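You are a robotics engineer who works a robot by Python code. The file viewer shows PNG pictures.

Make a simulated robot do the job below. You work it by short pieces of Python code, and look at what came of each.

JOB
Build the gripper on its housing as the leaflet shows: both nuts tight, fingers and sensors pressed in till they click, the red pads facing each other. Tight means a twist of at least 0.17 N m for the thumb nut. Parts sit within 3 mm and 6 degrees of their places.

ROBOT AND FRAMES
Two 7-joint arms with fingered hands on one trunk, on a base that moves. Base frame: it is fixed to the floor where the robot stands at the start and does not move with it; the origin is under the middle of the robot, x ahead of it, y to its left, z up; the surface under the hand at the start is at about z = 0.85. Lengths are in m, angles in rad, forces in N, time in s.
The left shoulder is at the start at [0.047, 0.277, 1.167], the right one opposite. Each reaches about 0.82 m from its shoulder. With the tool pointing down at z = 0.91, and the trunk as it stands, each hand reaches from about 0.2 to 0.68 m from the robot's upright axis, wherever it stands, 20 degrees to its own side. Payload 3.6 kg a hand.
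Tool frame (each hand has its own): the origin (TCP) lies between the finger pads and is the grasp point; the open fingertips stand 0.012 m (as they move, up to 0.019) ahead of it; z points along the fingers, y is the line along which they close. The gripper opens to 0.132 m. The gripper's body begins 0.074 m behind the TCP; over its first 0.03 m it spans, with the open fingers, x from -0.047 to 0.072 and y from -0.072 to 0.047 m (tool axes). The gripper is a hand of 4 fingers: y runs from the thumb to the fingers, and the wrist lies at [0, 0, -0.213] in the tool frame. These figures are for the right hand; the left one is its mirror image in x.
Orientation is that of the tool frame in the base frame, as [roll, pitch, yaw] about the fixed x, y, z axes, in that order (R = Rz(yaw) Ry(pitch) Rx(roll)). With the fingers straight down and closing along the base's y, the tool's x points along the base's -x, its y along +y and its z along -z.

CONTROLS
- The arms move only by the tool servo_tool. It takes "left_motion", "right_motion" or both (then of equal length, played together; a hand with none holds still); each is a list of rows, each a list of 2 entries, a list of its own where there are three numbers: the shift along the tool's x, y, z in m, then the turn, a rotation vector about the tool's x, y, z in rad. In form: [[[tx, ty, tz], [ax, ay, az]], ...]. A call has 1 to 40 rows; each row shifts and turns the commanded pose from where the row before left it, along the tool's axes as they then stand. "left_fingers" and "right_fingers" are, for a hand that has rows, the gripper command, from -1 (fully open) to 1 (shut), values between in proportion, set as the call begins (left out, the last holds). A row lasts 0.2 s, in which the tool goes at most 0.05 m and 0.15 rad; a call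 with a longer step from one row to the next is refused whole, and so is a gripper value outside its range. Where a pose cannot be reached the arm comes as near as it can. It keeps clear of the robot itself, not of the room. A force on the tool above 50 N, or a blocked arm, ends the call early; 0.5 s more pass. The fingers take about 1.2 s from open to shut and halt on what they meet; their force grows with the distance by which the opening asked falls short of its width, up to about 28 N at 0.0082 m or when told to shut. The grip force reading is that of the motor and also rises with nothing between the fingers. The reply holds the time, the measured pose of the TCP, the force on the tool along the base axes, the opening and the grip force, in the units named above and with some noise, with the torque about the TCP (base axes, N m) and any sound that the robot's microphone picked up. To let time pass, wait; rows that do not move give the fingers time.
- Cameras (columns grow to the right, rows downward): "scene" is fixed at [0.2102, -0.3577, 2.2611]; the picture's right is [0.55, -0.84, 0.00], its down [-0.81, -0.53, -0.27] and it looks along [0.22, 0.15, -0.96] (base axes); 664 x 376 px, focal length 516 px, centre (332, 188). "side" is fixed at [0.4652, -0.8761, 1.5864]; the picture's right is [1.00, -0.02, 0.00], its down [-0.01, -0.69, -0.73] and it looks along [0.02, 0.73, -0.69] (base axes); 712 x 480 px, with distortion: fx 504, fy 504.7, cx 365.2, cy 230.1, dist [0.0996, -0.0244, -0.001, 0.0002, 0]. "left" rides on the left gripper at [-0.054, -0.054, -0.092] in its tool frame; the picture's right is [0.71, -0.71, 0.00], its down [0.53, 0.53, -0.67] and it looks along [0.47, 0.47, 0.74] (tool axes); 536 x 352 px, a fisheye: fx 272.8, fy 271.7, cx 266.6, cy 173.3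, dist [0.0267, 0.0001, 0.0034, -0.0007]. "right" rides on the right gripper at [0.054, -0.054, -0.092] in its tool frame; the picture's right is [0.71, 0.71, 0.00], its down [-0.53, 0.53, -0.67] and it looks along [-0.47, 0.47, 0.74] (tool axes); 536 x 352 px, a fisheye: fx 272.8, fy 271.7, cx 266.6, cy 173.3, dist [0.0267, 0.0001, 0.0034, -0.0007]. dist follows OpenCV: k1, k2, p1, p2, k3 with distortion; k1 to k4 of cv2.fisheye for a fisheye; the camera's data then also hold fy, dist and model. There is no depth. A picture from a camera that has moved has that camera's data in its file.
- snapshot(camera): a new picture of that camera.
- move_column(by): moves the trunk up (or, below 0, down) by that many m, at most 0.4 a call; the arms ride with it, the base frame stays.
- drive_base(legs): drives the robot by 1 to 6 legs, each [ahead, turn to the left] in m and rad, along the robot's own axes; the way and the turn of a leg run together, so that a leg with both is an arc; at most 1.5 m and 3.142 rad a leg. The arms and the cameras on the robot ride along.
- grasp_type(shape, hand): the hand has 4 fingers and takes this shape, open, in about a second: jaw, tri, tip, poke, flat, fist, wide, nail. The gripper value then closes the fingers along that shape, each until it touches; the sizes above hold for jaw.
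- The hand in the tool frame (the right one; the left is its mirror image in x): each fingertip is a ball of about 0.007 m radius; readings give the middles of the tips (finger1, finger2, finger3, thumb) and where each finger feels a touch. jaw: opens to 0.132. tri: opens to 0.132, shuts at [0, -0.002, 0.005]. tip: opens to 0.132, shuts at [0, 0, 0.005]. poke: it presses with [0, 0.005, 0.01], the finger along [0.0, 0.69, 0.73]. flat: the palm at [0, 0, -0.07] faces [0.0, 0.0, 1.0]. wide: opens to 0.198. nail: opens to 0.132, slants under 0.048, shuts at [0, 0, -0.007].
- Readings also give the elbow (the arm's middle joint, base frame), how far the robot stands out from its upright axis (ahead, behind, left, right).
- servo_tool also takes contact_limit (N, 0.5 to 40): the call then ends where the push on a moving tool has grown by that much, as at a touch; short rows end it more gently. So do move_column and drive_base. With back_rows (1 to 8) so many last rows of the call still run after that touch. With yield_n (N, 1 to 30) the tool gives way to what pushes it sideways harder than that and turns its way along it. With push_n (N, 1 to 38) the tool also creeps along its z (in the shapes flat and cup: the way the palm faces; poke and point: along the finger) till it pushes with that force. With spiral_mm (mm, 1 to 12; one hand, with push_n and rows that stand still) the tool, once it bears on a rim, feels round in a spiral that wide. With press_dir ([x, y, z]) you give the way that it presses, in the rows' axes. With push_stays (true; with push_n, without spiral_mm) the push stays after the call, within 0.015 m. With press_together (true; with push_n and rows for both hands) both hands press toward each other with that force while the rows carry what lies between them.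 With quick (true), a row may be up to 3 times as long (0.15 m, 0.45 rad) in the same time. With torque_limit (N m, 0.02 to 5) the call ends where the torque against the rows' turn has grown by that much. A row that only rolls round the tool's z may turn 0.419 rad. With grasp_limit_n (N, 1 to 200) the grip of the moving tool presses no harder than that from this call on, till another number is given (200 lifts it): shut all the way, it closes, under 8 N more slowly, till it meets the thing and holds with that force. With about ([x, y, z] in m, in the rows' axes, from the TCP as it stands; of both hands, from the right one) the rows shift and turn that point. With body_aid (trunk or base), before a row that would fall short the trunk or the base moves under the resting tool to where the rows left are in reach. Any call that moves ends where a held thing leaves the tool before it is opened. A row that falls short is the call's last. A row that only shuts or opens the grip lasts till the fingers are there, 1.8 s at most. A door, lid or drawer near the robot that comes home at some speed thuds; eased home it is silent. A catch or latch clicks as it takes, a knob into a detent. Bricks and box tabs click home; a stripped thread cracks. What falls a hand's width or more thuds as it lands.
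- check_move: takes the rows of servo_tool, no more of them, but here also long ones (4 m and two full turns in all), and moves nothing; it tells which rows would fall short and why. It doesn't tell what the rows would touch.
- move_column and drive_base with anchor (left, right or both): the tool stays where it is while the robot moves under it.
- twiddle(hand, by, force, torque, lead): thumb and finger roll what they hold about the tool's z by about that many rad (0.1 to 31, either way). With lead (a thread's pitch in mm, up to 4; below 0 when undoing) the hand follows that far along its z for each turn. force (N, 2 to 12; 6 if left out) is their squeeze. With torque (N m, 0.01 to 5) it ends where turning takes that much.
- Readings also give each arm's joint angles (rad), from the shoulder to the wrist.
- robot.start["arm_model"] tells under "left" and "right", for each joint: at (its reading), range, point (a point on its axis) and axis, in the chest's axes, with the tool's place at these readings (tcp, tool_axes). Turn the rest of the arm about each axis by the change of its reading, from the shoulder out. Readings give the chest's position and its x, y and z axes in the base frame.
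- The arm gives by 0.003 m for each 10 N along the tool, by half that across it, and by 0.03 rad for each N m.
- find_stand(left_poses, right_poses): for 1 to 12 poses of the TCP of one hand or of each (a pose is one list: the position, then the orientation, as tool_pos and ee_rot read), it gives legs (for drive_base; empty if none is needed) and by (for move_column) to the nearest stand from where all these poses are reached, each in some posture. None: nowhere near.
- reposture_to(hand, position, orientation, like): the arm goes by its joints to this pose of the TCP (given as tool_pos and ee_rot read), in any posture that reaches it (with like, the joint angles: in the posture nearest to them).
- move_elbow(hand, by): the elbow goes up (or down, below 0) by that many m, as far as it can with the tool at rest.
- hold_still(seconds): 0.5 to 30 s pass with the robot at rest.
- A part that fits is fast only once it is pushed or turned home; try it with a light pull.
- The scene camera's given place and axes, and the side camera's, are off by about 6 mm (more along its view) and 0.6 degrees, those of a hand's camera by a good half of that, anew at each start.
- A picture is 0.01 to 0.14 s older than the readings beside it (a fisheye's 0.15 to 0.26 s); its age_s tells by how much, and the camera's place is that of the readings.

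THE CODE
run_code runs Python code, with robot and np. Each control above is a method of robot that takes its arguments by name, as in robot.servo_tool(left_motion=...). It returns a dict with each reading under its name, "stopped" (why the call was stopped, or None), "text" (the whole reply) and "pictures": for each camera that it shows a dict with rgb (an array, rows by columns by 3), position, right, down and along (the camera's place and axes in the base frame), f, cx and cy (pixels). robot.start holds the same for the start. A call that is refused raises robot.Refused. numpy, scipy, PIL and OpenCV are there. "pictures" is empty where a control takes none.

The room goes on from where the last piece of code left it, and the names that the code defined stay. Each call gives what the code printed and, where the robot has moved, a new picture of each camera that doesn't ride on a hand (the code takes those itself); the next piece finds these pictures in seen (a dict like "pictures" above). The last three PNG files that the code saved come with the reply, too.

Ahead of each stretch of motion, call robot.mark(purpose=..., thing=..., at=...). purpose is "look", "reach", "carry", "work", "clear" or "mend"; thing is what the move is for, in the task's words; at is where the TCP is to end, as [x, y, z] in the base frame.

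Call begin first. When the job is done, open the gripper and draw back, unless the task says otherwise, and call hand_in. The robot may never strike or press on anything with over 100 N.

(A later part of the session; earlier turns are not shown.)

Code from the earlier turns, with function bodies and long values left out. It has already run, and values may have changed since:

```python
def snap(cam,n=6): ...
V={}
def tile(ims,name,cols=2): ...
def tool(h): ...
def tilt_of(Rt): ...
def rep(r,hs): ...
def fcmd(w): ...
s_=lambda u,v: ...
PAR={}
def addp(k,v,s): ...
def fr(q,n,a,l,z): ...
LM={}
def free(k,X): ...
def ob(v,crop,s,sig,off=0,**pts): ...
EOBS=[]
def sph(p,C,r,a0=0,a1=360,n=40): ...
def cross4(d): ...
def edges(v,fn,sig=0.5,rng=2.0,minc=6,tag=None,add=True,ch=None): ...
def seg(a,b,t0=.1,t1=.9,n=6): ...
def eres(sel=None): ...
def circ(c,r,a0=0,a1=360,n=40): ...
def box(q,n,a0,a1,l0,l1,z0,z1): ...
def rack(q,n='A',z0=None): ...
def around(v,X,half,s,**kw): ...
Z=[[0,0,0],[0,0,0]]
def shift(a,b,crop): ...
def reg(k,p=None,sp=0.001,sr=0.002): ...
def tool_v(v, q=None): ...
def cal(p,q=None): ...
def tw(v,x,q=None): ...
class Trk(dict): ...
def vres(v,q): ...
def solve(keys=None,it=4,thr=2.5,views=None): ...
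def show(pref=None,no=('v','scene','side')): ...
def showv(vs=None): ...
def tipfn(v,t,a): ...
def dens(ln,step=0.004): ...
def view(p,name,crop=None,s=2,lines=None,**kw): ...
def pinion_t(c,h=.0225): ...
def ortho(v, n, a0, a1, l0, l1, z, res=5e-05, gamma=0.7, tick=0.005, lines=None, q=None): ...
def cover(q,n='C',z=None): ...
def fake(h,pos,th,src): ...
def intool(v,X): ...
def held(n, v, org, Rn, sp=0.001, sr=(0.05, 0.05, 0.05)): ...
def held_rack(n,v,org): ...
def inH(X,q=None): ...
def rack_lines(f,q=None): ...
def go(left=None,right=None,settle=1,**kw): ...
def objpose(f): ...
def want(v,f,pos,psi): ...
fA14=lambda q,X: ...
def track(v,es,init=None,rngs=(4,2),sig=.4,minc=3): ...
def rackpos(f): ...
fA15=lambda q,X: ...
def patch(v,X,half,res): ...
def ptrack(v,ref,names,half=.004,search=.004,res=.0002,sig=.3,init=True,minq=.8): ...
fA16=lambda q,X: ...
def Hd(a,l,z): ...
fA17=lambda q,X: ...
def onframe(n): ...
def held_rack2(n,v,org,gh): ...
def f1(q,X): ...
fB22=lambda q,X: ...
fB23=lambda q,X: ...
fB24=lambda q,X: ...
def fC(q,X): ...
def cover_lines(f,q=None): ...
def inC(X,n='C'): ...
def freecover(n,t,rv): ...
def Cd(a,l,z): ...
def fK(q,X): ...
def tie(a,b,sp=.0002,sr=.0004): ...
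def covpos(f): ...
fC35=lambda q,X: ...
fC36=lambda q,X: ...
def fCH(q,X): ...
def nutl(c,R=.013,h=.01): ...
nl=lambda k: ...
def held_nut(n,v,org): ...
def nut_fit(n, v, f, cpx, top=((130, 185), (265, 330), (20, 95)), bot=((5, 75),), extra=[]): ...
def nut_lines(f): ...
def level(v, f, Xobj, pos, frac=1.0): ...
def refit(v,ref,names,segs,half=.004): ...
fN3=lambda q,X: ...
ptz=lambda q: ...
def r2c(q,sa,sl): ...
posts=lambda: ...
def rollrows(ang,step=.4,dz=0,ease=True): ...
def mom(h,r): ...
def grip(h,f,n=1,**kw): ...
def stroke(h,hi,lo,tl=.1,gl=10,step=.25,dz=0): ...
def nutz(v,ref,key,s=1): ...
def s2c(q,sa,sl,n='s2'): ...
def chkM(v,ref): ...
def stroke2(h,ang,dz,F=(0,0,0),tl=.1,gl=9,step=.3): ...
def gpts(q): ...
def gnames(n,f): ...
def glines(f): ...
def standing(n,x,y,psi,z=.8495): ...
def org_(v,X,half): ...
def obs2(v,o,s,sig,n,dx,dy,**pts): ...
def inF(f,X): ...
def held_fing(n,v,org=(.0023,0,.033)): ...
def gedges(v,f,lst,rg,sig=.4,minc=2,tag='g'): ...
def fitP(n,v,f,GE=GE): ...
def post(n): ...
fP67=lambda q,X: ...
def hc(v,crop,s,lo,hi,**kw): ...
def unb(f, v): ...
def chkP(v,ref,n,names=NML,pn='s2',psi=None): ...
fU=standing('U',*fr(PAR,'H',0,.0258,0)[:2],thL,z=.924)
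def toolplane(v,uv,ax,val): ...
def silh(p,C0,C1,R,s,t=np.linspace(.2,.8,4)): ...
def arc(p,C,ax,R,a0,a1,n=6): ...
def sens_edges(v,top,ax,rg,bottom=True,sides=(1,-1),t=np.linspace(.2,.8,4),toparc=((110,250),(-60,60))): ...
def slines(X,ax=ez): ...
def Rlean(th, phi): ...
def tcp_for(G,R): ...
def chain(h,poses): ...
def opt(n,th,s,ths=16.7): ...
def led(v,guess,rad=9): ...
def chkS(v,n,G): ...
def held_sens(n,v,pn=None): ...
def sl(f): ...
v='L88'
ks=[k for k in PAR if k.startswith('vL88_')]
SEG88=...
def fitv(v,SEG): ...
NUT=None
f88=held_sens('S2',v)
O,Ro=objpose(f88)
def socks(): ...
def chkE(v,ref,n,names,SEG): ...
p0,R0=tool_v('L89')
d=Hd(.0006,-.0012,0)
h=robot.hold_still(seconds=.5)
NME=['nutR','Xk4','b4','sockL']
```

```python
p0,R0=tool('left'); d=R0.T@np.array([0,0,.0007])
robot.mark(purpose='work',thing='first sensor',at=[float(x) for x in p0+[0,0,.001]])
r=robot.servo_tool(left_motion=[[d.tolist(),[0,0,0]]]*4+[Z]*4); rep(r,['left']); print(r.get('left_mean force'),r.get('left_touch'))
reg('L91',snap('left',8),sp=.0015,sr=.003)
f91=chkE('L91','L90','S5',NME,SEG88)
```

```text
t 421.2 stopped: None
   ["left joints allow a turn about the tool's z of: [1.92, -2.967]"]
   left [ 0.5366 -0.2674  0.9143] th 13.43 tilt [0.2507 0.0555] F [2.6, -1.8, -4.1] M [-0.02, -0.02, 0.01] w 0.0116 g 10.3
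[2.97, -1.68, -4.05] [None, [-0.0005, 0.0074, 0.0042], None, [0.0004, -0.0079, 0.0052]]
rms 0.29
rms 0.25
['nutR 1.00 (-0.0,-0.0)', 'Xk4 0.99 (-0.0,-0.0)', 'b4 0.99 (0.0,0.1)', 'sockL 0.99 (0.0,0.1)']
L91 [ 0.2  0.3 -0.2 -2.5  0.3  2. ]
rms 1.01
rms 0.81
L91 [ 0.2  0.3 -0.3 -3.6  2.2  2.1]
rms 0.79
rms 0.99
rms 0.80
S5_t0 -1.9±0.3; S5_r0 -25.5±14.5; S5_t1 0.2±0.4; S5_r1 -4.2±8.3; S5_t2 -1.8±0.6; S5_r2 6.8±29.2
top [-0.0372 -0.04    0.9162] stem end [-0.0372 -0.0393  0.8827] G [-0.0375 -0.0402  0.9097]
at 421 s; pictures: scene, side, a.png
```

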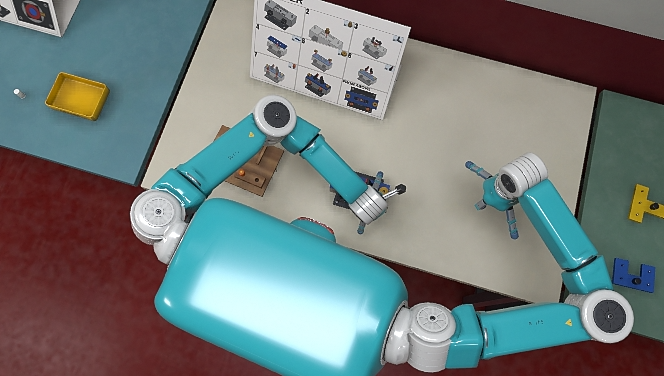

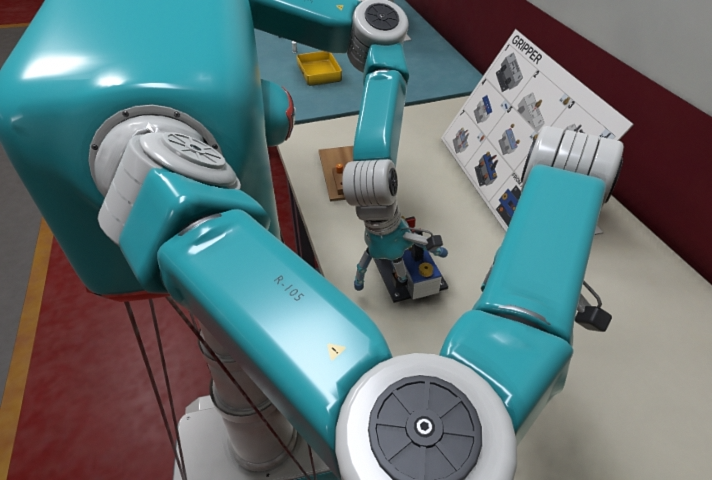

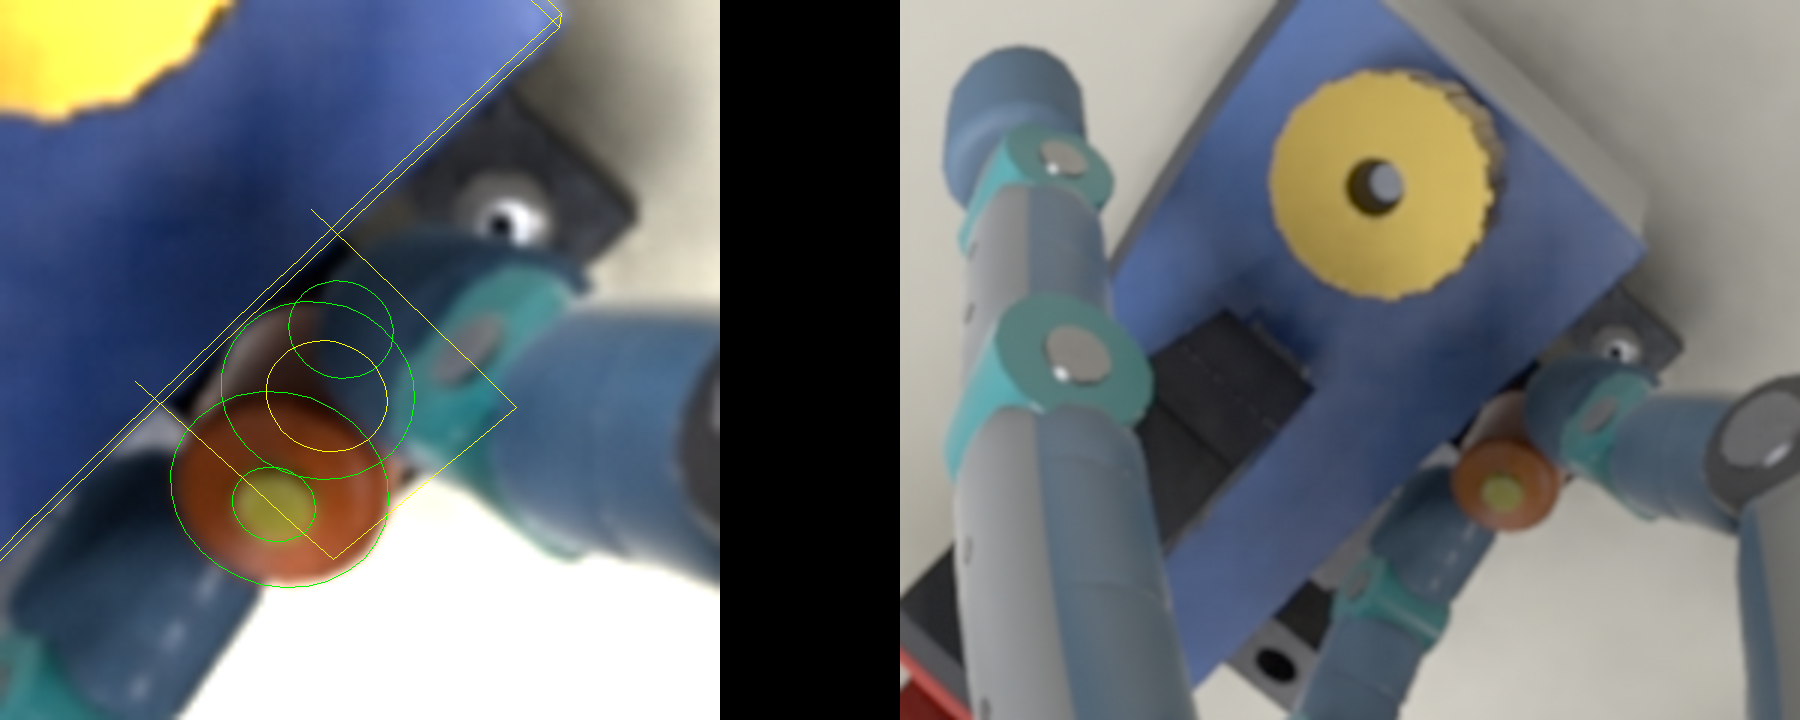

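```python
p0,R0=tool('left'); Rp=Rlean(-30,15); G=LM['e1'](PAR)-[0,0,.0078]
robot.mark(purpose='clear',thing='first sensor',at=[float(p0[0]),float(p0[1]),1.0])
grip('left',fcmd(.025),1)
tp=tcp_for(G+[0,0,.028],Rp)
L=dict(wps=[[p0[0]-.003,p0[1]-.001,1.008],[.48,-.12,.995],[tp[0]+.004,tp[1]-.015,.935],tp],R=Rp,v=.035,rad=.022,rwin=(.35,.9))
print(go(left=L,check=True))
```

```text
t 423.6 stopped: None
   ["left joints allow a turn about the tool's z of: [1.92, -2.967]"]
   left [ 0.5355 -0.2667  0.9134] th 13.35 tilt [0.2523 0.053 ] F [-0.5, 0.9, -0.2] M [-0.01, 0.02, 0.0] w 0.0241 g 0.1
   tips [[-0.0923, 0.0, -0.0055], [0.0007, 0.0188, 0.0054], [0.0956, -0.0002, -0.0086], [-0.0008, -0.0192, 0.0055]] {}
every row is in reach
left fingertips at the last pose, as now bent (base frame): [[0.499, 0.038, 0.95], [0.434, 0.097, 0.915], [0.341, 0.128, 0.904], [0.415, 0.064, 0.915]]
at 424 s; pictures: scene, side
```

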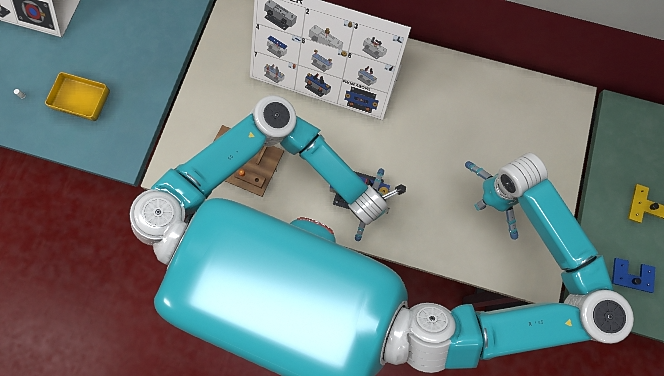

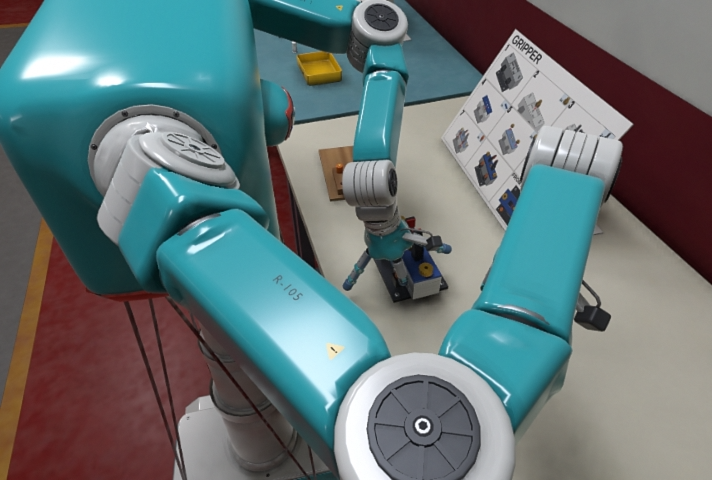

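```python
robot.mark(purpose='reach',thing='second sensor',at=[float(x) for x in tp])
r=go(left=L,settle=3)
reg('L92',snap('left',8),sp=.0015,sr=.003); reg('R92',snap('right',8),sp=.0015,sr=.003); reg('D92',snap('side',8))
v='L92'
view(cal(V[v]),'a.png',None,2.5,gamma=.7,lines=slines(LM['e1'](PAR)),grid=20)
tile([around(v,G,40,8,gamma=.7,grid=10),around('D92',fr(PAR,'H',0,0,.92),53,6,gamma=.6)],'b.png',2); print(r['left_fingertips'])
```

```text
t 429.1 stopped: None
   ["left joints allow a turn about the tool's z of: [2.094, -5.061]"]
   left [0.4233 0.0829 0.9201] th -30.10 tilt [ 0.2236 -0.1267] F [-0.5, -0.7, -0.1] M [0.0, -0.01, 0.0] w 0.0245 g 0.0
[[-0.0923, 0.0, -0.0055], [0.0007, 0.0188, 0.0054], [0.0961, -0.0001, -0.0092], [-0.0008, -0.0192, 0.0055]]
at 429 s; pictures: scene, side, a.png, b.png
```

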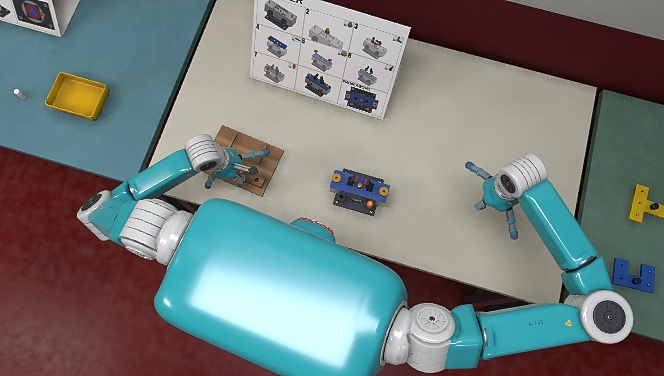

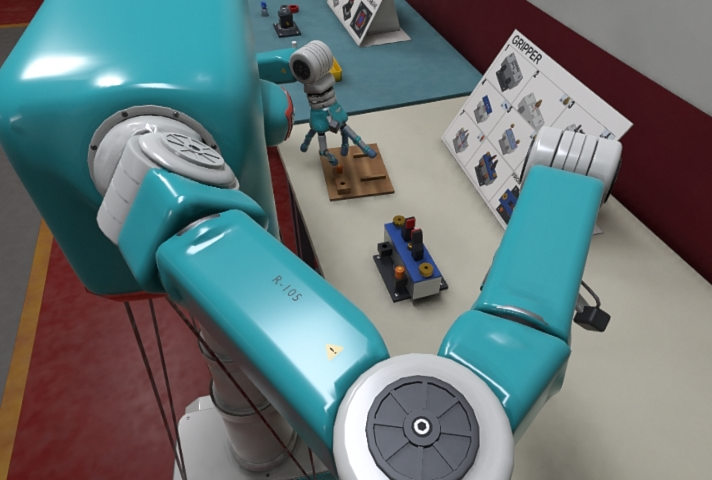

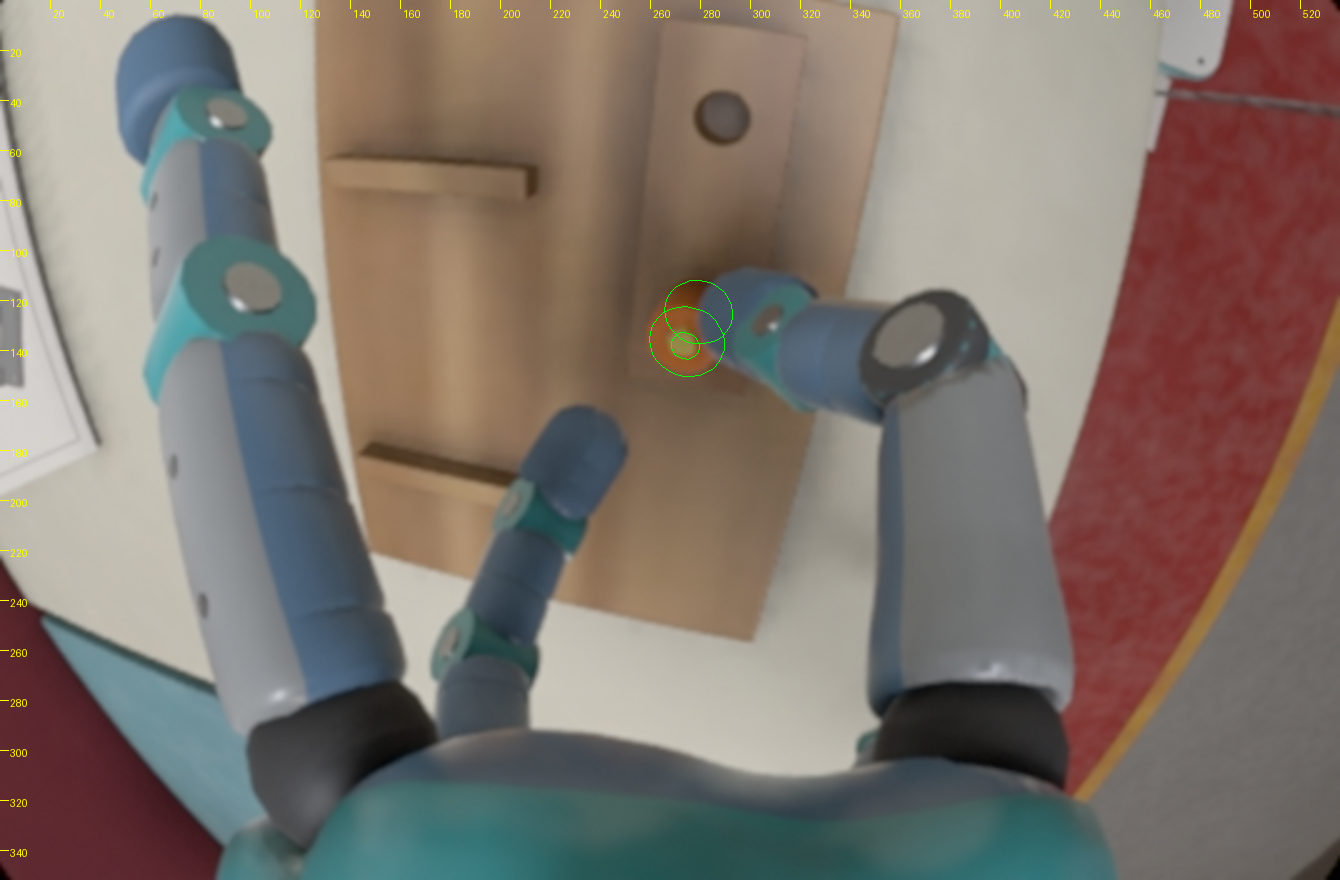

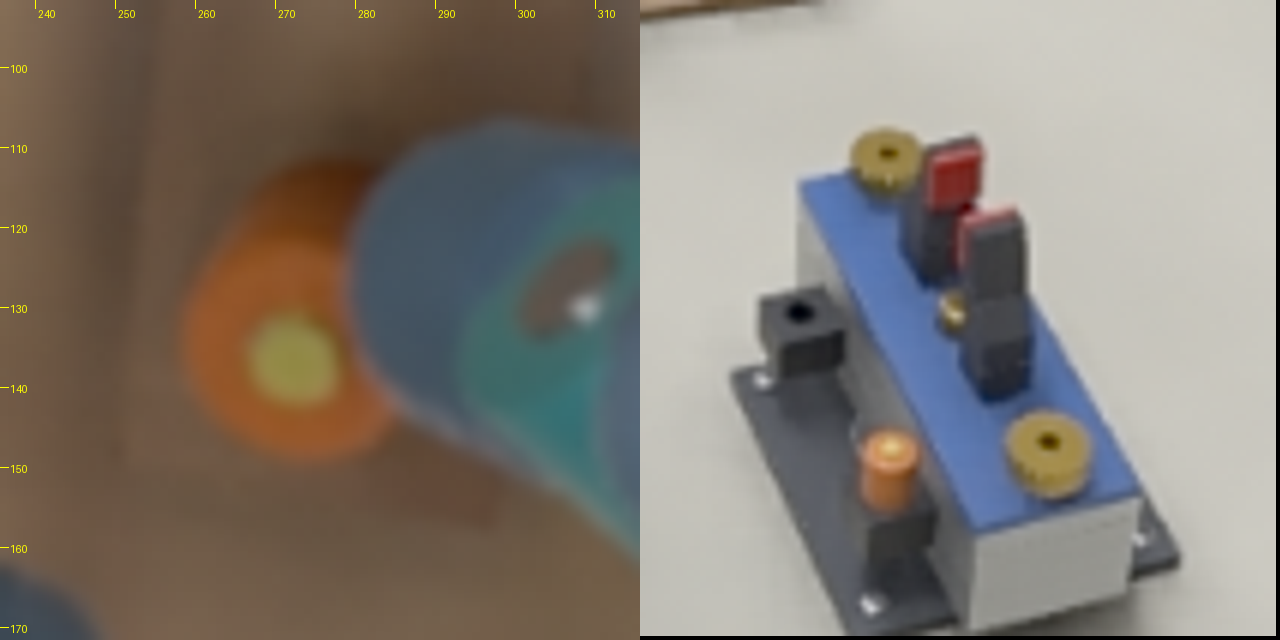

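```python
v='L92'
ob(v,org_(v,G,40),8,.3,e1=(293,362))
solve(keys=[k for k in PAR if k.startswith('vL92_')],views=[v]); showv([v])
tp=tcp_for(G,Rp)
robot.mark(purpose='reach',thing='second sensor',at=[float(x) for x in tp])
r=go(left=dict(wps=[tp+[0,0,.02],tp],R=Rp,view=v,v=.007,rad=.004,f=fcmd(.028)),settle=3,contact_limit=3)
reg('L93',snap('left',8),sp=.0015,sr=.003)
e=chkS('L93','e1',G); print(r['left_fingertips'],r.get('left_touch'))
```

```text
rms 0.05
L92 [-1.   0.3  0.1  0.   0.1 -0. ]
t 431.4 stopped: None
   ["left joints allow a turn about the tool's z of: [2.793, -5.236]"]
   left [0.4241 0.083  0.8888] th -30.13 tilt [ 0.2238 -0.1278] F [0.5, 0.3, 0.4] M [0.03, -0.01, 0.04] w 0.0278 g 0.1
rms 0.03
rms 1.29
rms 0.98
L93 [-0.5  0.2  0.7 -1.2 -1.1 -0. ]
[263.5519 166.2279] [ 0.0011 -0.0007  0.    ]
[[-0.0923, 0.0, -0.0055], [0.0004, 0.0211, 0.0045], [0.0961, -0.0001, -0.0092], [-0.0007, -0.0207, 0.0051]] None
at 431 s; pictures: scene, side, a.png
```

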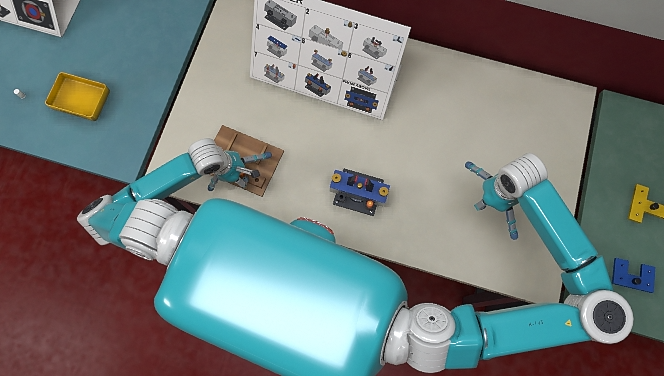

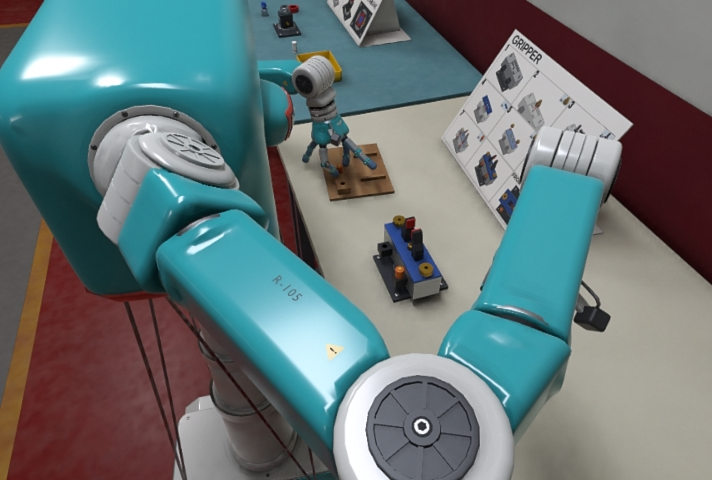

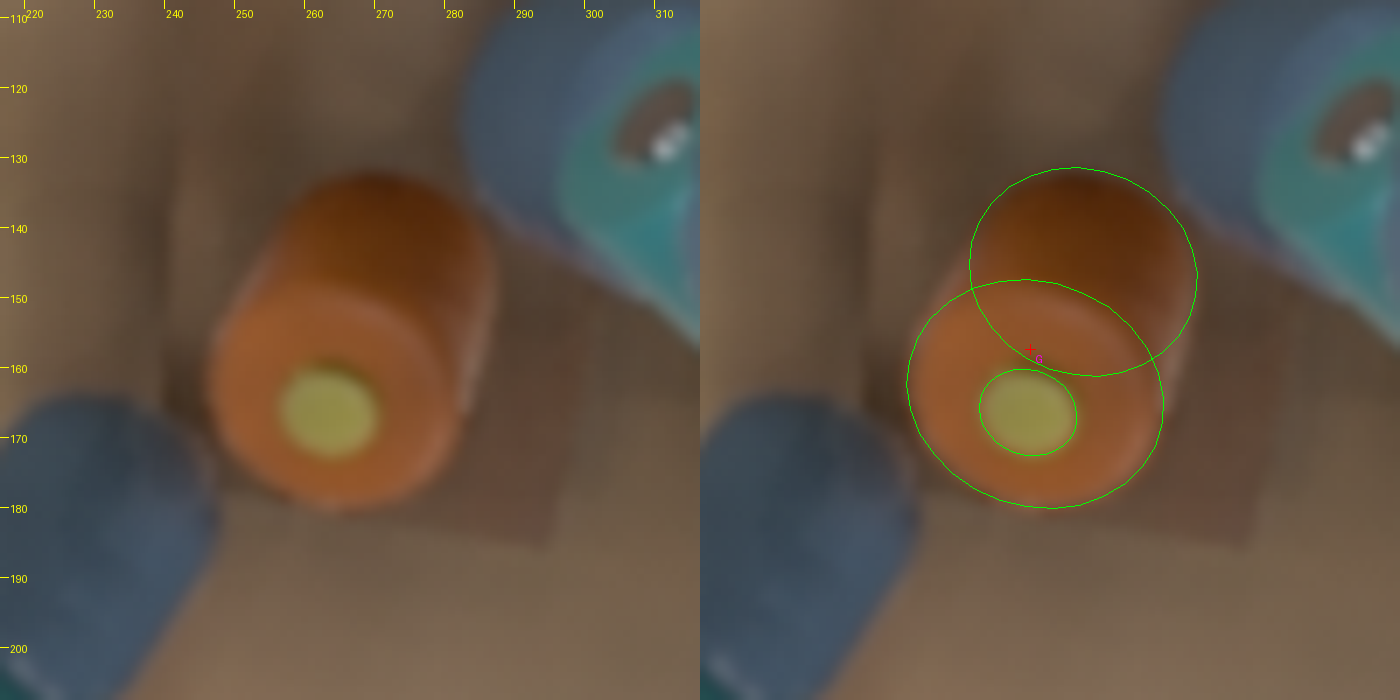

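```python
r=robot.servo_tool(left_motion=[[[.0013,-.0006,.0003],[0,0,0]]]+[Z]*7,left_fingers=fcmd(.007),grasp_limit_n=10); rep(r,['left']); print(r['left_fingertips'],r.get('left_touch'))
reg('L94',snap('left',8),sp=.0015,sr=.003); c=led('L94',(261,165)); print(c)
ok=r['left_gripper_force']>7 and np.linalg.norm(c-[260.4,165.7])<3
if ok:
    p0,R0=tool('left')
    robot.mark(purpose='carry',thing='second sensor',at=[float(x) for x in p0+[0,0,.025]])
    r=go(left=dict(wps=[[0,0,.025]],rel=True,v=.005),settle=3,contact_limit=6); print(r['left_fingertips'],r.get('left_touch'))
    reg('L95',snap('left',8),sp=.0015,sr=.003)
    fS6=held_sens('S6','L94'); fS=held_sens('S7','L95')
    for f in (fS6,fS): O,Ro=objpose(f); print(O,Ro[:,2])
    tile([view(cal(V[v]),None,(215,100,315,200),7,gamma=.7,lines=sl(f)) for v,f in(('L94',fS6),('L95',fS))],'a.png',2)
```

```text
t 433.0 stopped: None
   ["left joints allow a turn about the tool's z of: [2.793, -5.236]"]
   left [0.4219 0.0833 0.8879] th -30.05 tilt [ 0.2223 -0.1258] F [-0.3, -0.5, 0.2] M [0.03, 0.0, -0.04] w 0.0124 g 10.2
[[-0.0855, -0.0003, 0.0], [0.0005, 0.0118, 0.0053], [0.0858, 0.0, -0.001], [0.0, -0.0123, 0.0046]] [None, [-0.0001, 0.0084, 0.0046], None, [0.0011, -0.0072, 0.0051]]
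[259.3709 166.2026]
t 435.4 stopped: None
   ["left joints allow a turn about the tool's z of: [2.094, -5.236]"]
   left [0.4218 0.082  0.914 ] th -30.14 tilt [ 0.2255 -0.1278] F [-0.2, -1.2, 0.1] M [-0.02, 0.01, -0.02] w 0.0124 g 10.1
[[-0.0844, 0.0003, -0.0005], [0.0005, 0.0118, 0.0053], [0.0853, 0.0001, -0.0013], [0.0, -0.0123, 0.0046]] [None, [0.0003, 0.0083, 0.0042], None, [-0.0001, -0.0067, 0.005]]
rms 0.07
rms 1.15
rms 0.59
S6_t0 -2.2±0.3; S6_r0 -39.8±14.4; S6_t1 0.5±0.4; S6_r1 8.5±8.1; S6_t2 -3.3±0.5; S6_r2 10.7±29.1
rms 0.09
rms 0.96
rms 0.54
S7_t0 -2.2±0.3; S7_r0 -41.2±15.3; S7_t1 0.7±0.4; S7_r1 4.1±8.1; S7_t2 -3.1±0.6; S7_r2 11.1±29.2
[0.4232 0.0831 0.8917] [-0.0115 -0.0438  0.999 ]
[0.4233 0.082  0.9176] [-0.0197 -0.0412  0.999 ]
at 435 s; pictures: scene, side, a.png
```

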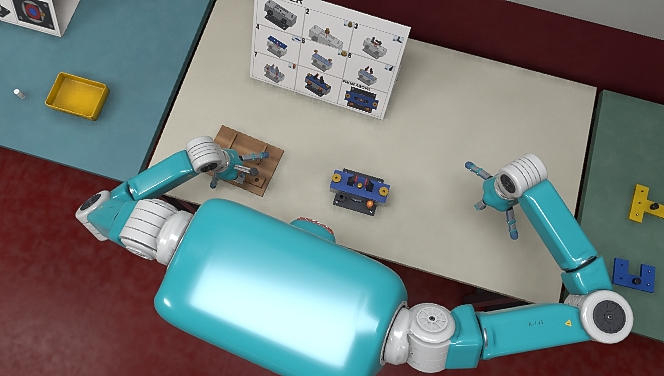

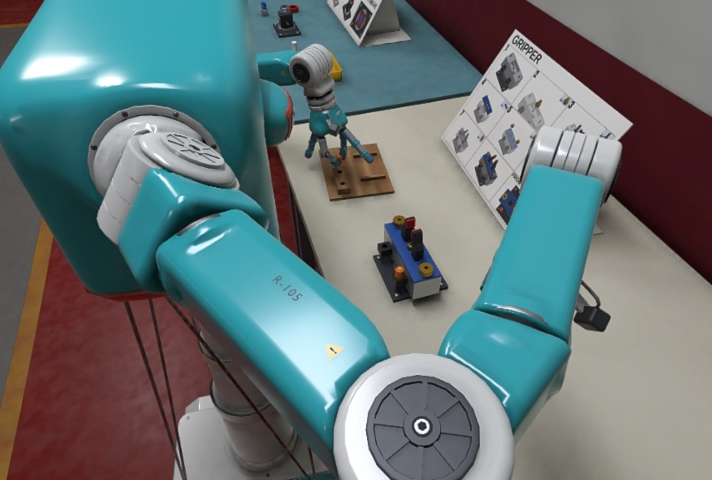

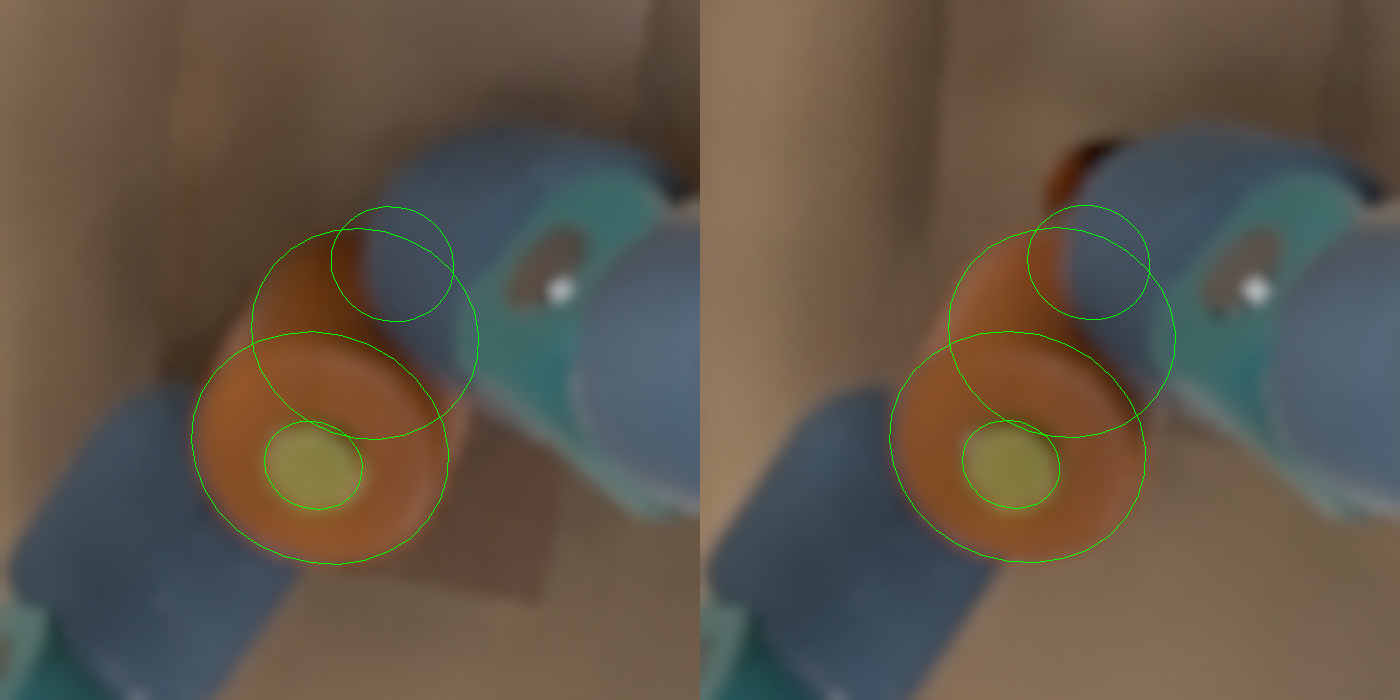

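```python
thS=np.degrees(PAR['Hpsi'])+2.5; Rs=Rlean(thS,15); Xk=LM['sockL'](PAR)
topS=np.array([PAR[f'S7_t{i}'] for i in range(3)])
tp=Xk+[0,0,.0345+.005]-Rs@topS; p0,R0=tool('left')
L=dict(wps=[[p0[0]+.008,p0[1]-.03,.935],[.485,-.10,.995],[tp[0],tp[1],.995],tp],R=Rs,v=.035,rad=.025,rwin=(.05,.7))
print(go(left=L,check=True))
```

```text
every row is in reach
left fingertips at the last pose, as now bent (base frame): [[0.592, -0.164, 0.955], [0.512, -0.18, 0.928], [0.438, -0.219, 0.912], [0.52, -0.202, 0.928]]
at 435 s; pictures: scene, side
```

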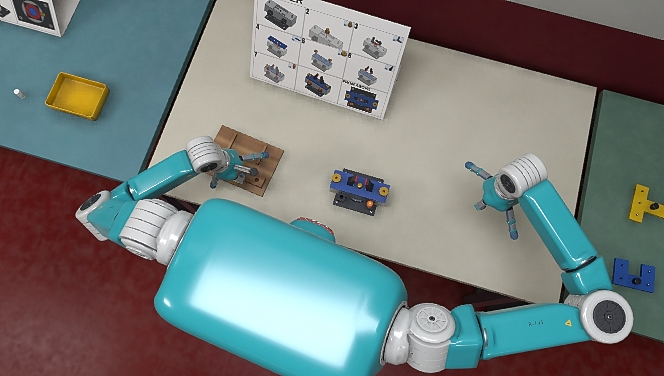

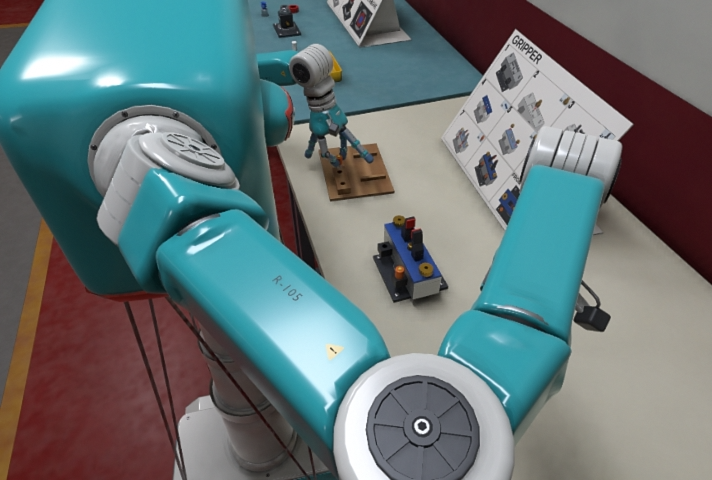

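```python
robot.mark(purpose='carry',thing='second sensor',at=[float(x) for x in tp])
r=go(left=L,settle=3); print(r['left_fingertips'],r.get('left_touch'),r['left_elbow'])
reg('L96',snap('left',8),sp=.0015,sr=.003); reg('D96',snap('side',8))
v='L96'
view(cal(V[v]),'a.png',(100,0,400,230),4.5,gamma=.6,grid=10)
tile([view(cal(V[v]),None,None,1.4,gamma=.6,lines=cover_lines(fCH)+socks()),around('D96',Xk+[0,0,.015],24,15,gamma=.6,grid=10)],'b.png',2)
```

```text
t 438.9 stopped: None
   ["left joints allow a turn about the tool's z of: [3.84, -2.967]"]
   left [ 0.5151 -0.1906  0.9337] th 19.44 tilt [0.2439 0.0778] F [0.0, 0.0, -0.1] M [0.0, -0.01, -0.02] w 0.0133 g 10.2
[[-0.0844, 0.0003, -0.0005], [-0.0003, 0.0135, 0.005], [0.0763, 0.0005, 0.0026], [0.0001, -0.0111, 0.0043]] [None, [0.0004, 0.008, 0.0053], None, [0.0002, -0.0075, 0.0051]] [0.4681, 0.0819, 1.1465]
at 439 s; pictures: scene, side, a.png, b.png
```

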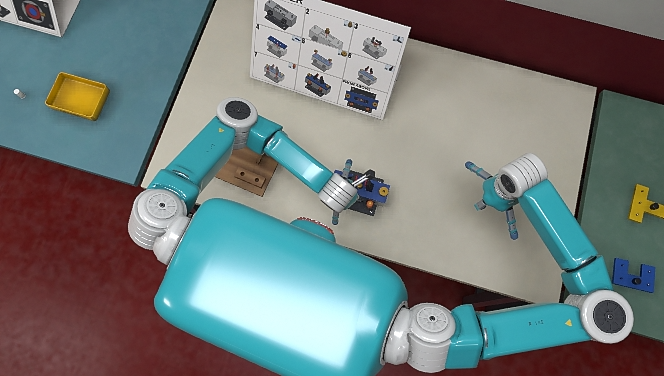

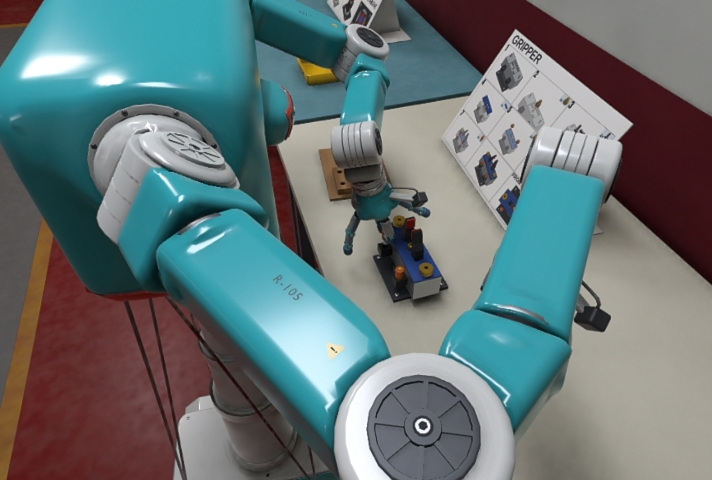

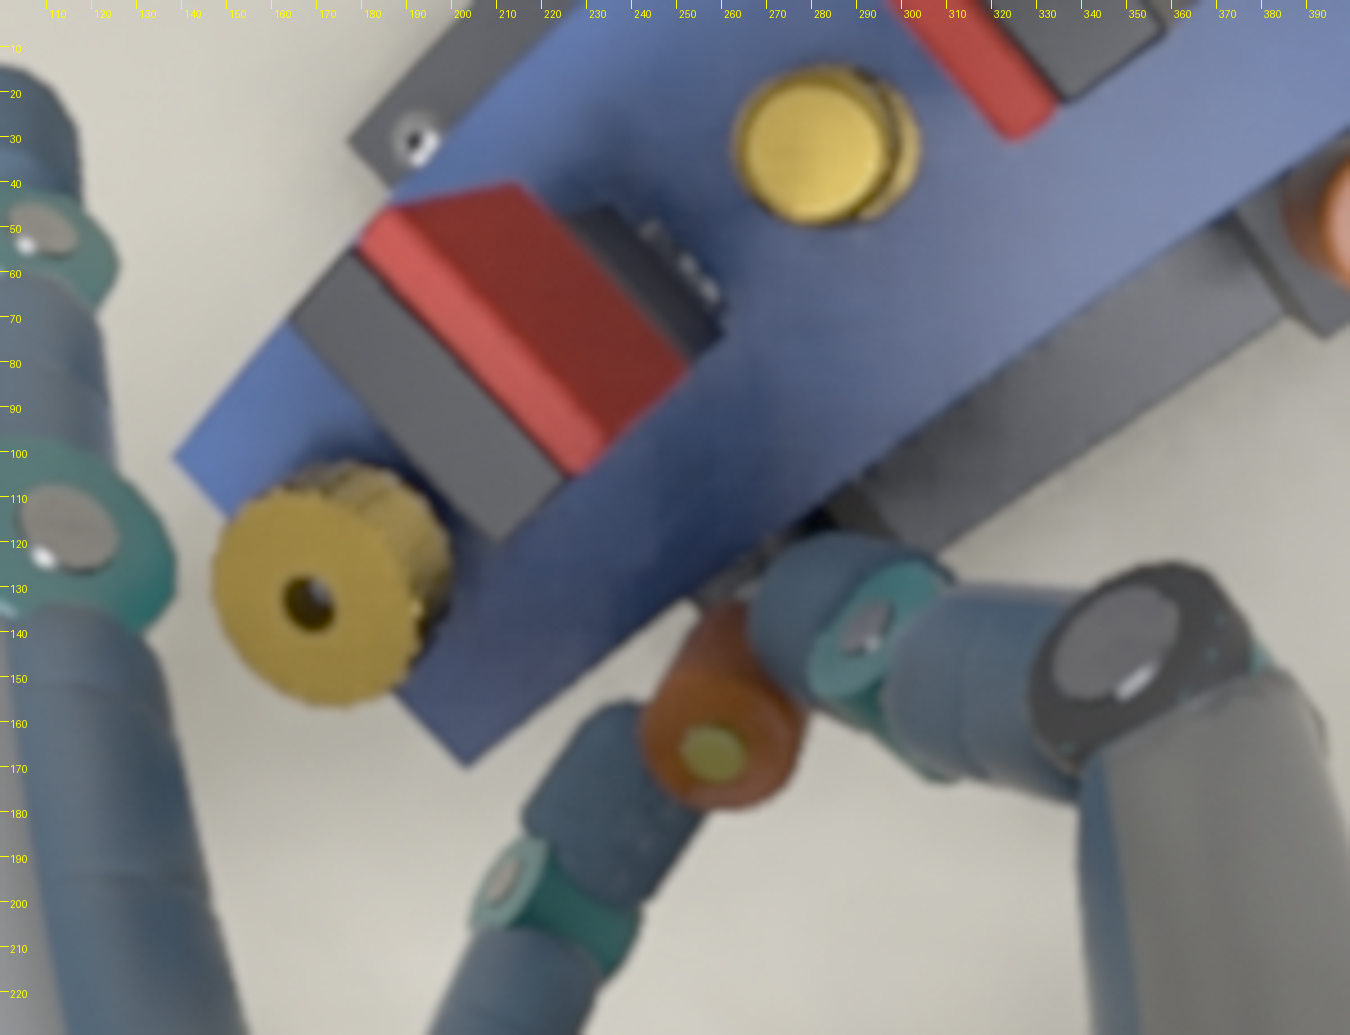

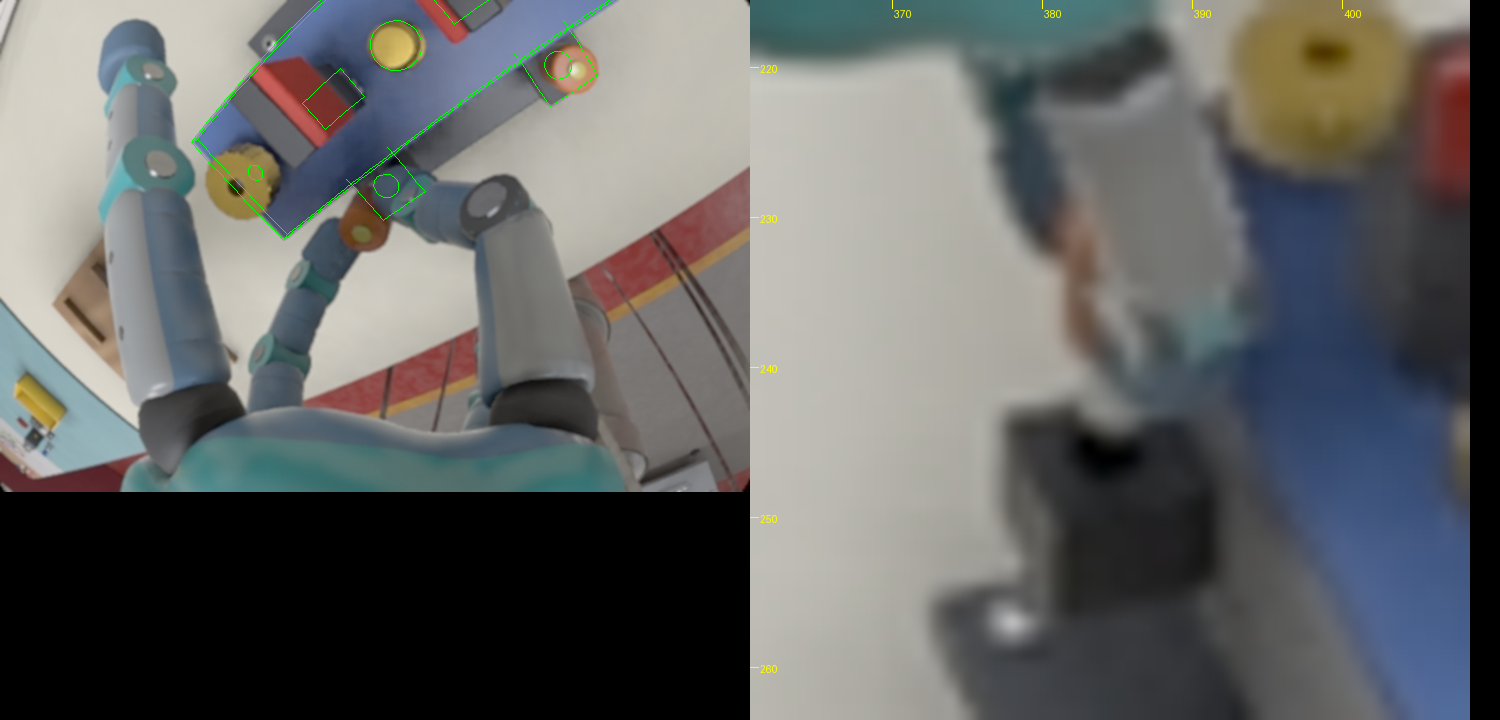

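```python
v='L96'
ob(v,(100,0),4.5,.5,nutL=(309,604),Xk2=(171,457),Xk1=(467,771),b2=(345,139),hub=(814,152),sRi=(1326,340))
ks=[k for k in PAR if k.startswith('vL96_')]; solve(keys=ks,views=[v])
SEG96=[('Xk1','Xk4',.03,.2),('Xk1','Xk4',.4,.8),('Xk2','Xk3',.02,.1),('Xk2','Xk1',.02,.15),('Xk1','Xk2',.02,.2),('b2','b3',.02,.2),('b1','b4',.35,.7),('sRiw','sRi',.3,.9)]
fitv(v,SEG96)
f96=held_sens('S8',v); O,Ro=objpose(f96); print('top',inH(O),'stem end',inH(f96(PAR,[0,0,-.0345])),'G',inH(tw(v,[0,0,.0045],PAR)))
tile([hc(v,(215,80,335,200),6,0,90,lines=sl(f96)+[(l,(255,255,0)) for l in socks()+cover_lines(fCH)]),view(cal(V[v]),None,(120,0,420,230),3,gamma=.6,lines=socks()+cover_lines(fCH)+glines(fU))],'a.png',2)
```

```text
rms 0.96
rms 0.88
rms 0.84
L96 [0.1 0.4 0.1 2.9 3.9 3.4]
rms 0.83
rms 0.79
rms 0.80
S8_t0 -2.1±0.3; S8_r0 -4.9±14.9; S8_t1 1.0±0.4; S8_r1 18.9±8.1; S8_t2 -3.2±0.5; S8_r2 1.3±29.1
top [-0.0361  0.0409  0.9374] stem end [-0.0369  0.0409  0.903 ] G [-0.0361  0.0398  0.9294]
at 439 s; pictures: a.png
```

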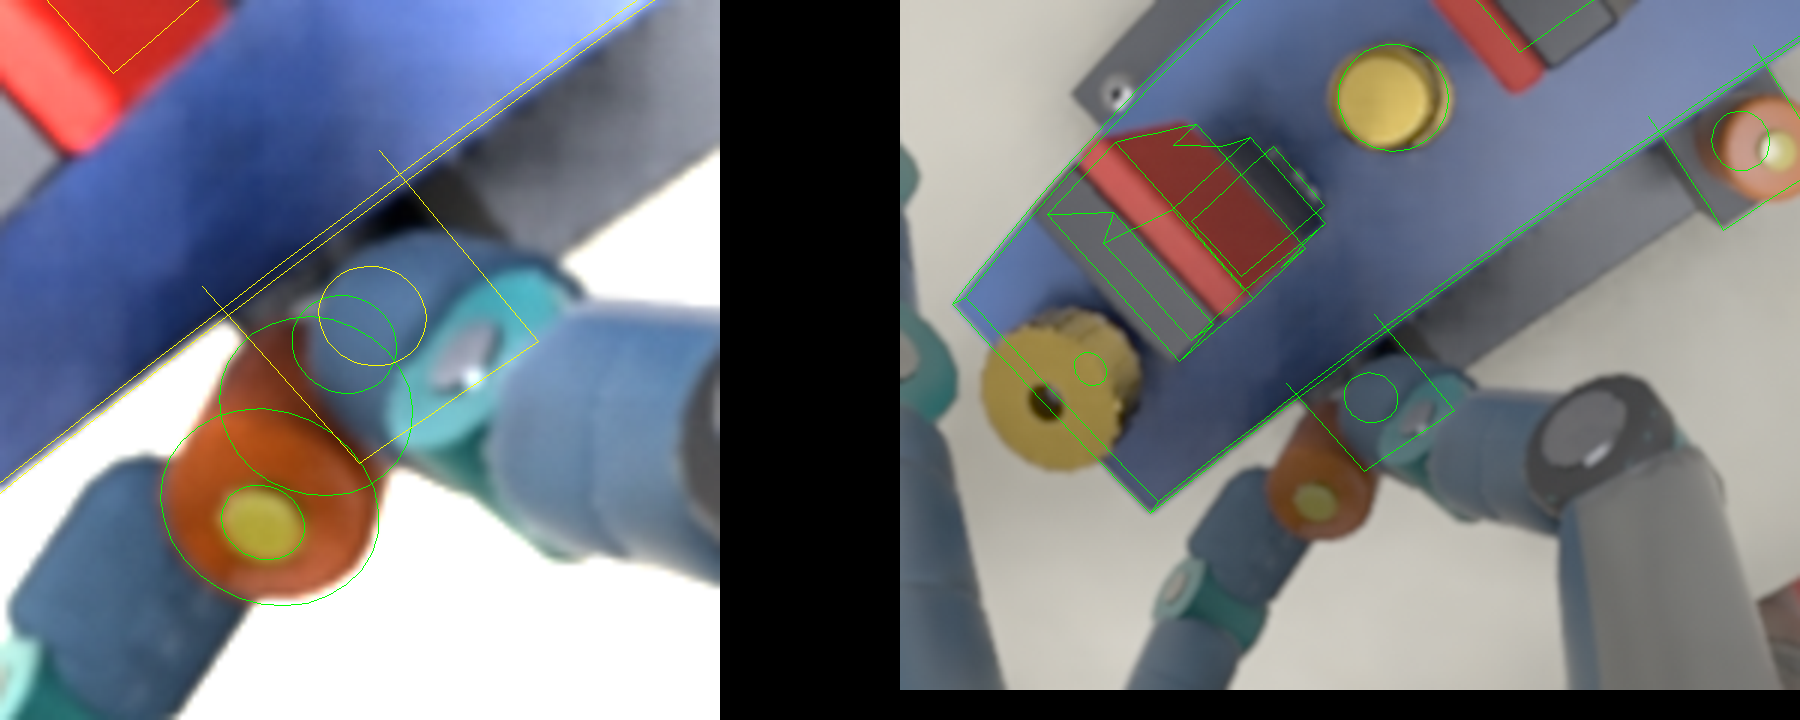

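```python
p0,R0=tool_v('L96'); d=Hd(-.0007,-.001,0)
robot.mark(purpose='carry',thing='second sensor',at=[float(x) for x in p0+d+[0,0,-.021]])
r=go(left=dict(wps=[d+[0,0,-.001],d+[0,0,-.025]],rel=True,view='L96',v=.0013,rad=.001),settle=3,contact_limit=3.5)
h=robot.hold_still(seconds=.5); print(h['left_mean force'],h.get('left_touch'),h['left_fingertips'])
reg('L97',snap('left',8),sp=.0015,sr=.003)
NML2=['nutL','Xk2','Xk1','b2','hub','sRi']
f97=chkE('L97','L96','S9',NML2,SEG96)
```

```text
t 441.6 stopped: stopped in row 11 (left hand): the force on the tool changed by as much as was asked; the commanded pose now lies on the row's line, as far along as the tool got
   ["left joints allow a turn about the tool's z of: [3.84, -2.967]", "stopped in row 11 (left hand): the force on the tool changed by as much as was asked; the commanded pose now lies on the row's line, as far along as the tool got"]
   left [ 0.5136 -0.1908  0.9257] th 19.37 tilt [0.2447 0.0791] F [0.3, 0.4, 1.4] M [0.02, -0.02, -0.05] w 0.0134 g 10.1
[-0.24, 0.25, 1.37] [None, [0.0, 0.0094, 0.0048], None, [0.0002, -0.0067, 0.0048]] [[-0.0844, 0.0003, -0.0005], [-0.0003, 0.0135, 0.005], [0.0763, 0.0005, 0.0026], [0.0001, -0.0111, 0.0043]]
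rms 0.38
rms 0.38
['nutL 0.99 (0.0,-0.0)', 'Xk2 lost 0.64', 'Xk1 1.00 (0.0,-0.0)', 'b2 1.00 (0.2,0.0)', 'hub 0.93 (-0.1,0.0)', 'sRi 1.00 (-0.0,0.0)']
L97 [ 0.9 -0.8 -0.2  0.1  2.8  4.2]
rms 1.25
rms 0.78
L97 [ 0.9 -0.8 -0.3  0.4  4.7  5.2]
rms 0.77
rms 0.77
rms 0.76
S9_t0 -2.2±0.3; S9_r0 6.7±15.5; S9_t1 1.2±0.4; S9_r1 -3.2±8.9; S9_t2 -4.0±0.5; S9_r2 -1.8±29.2
top [-0.0371  0.0399  0.9298] stem end [-0.0372  0.0395  0.8963] G [-0.037   0.0387  0.9211]
at 442 s; pictures: scene, side, a.png
```

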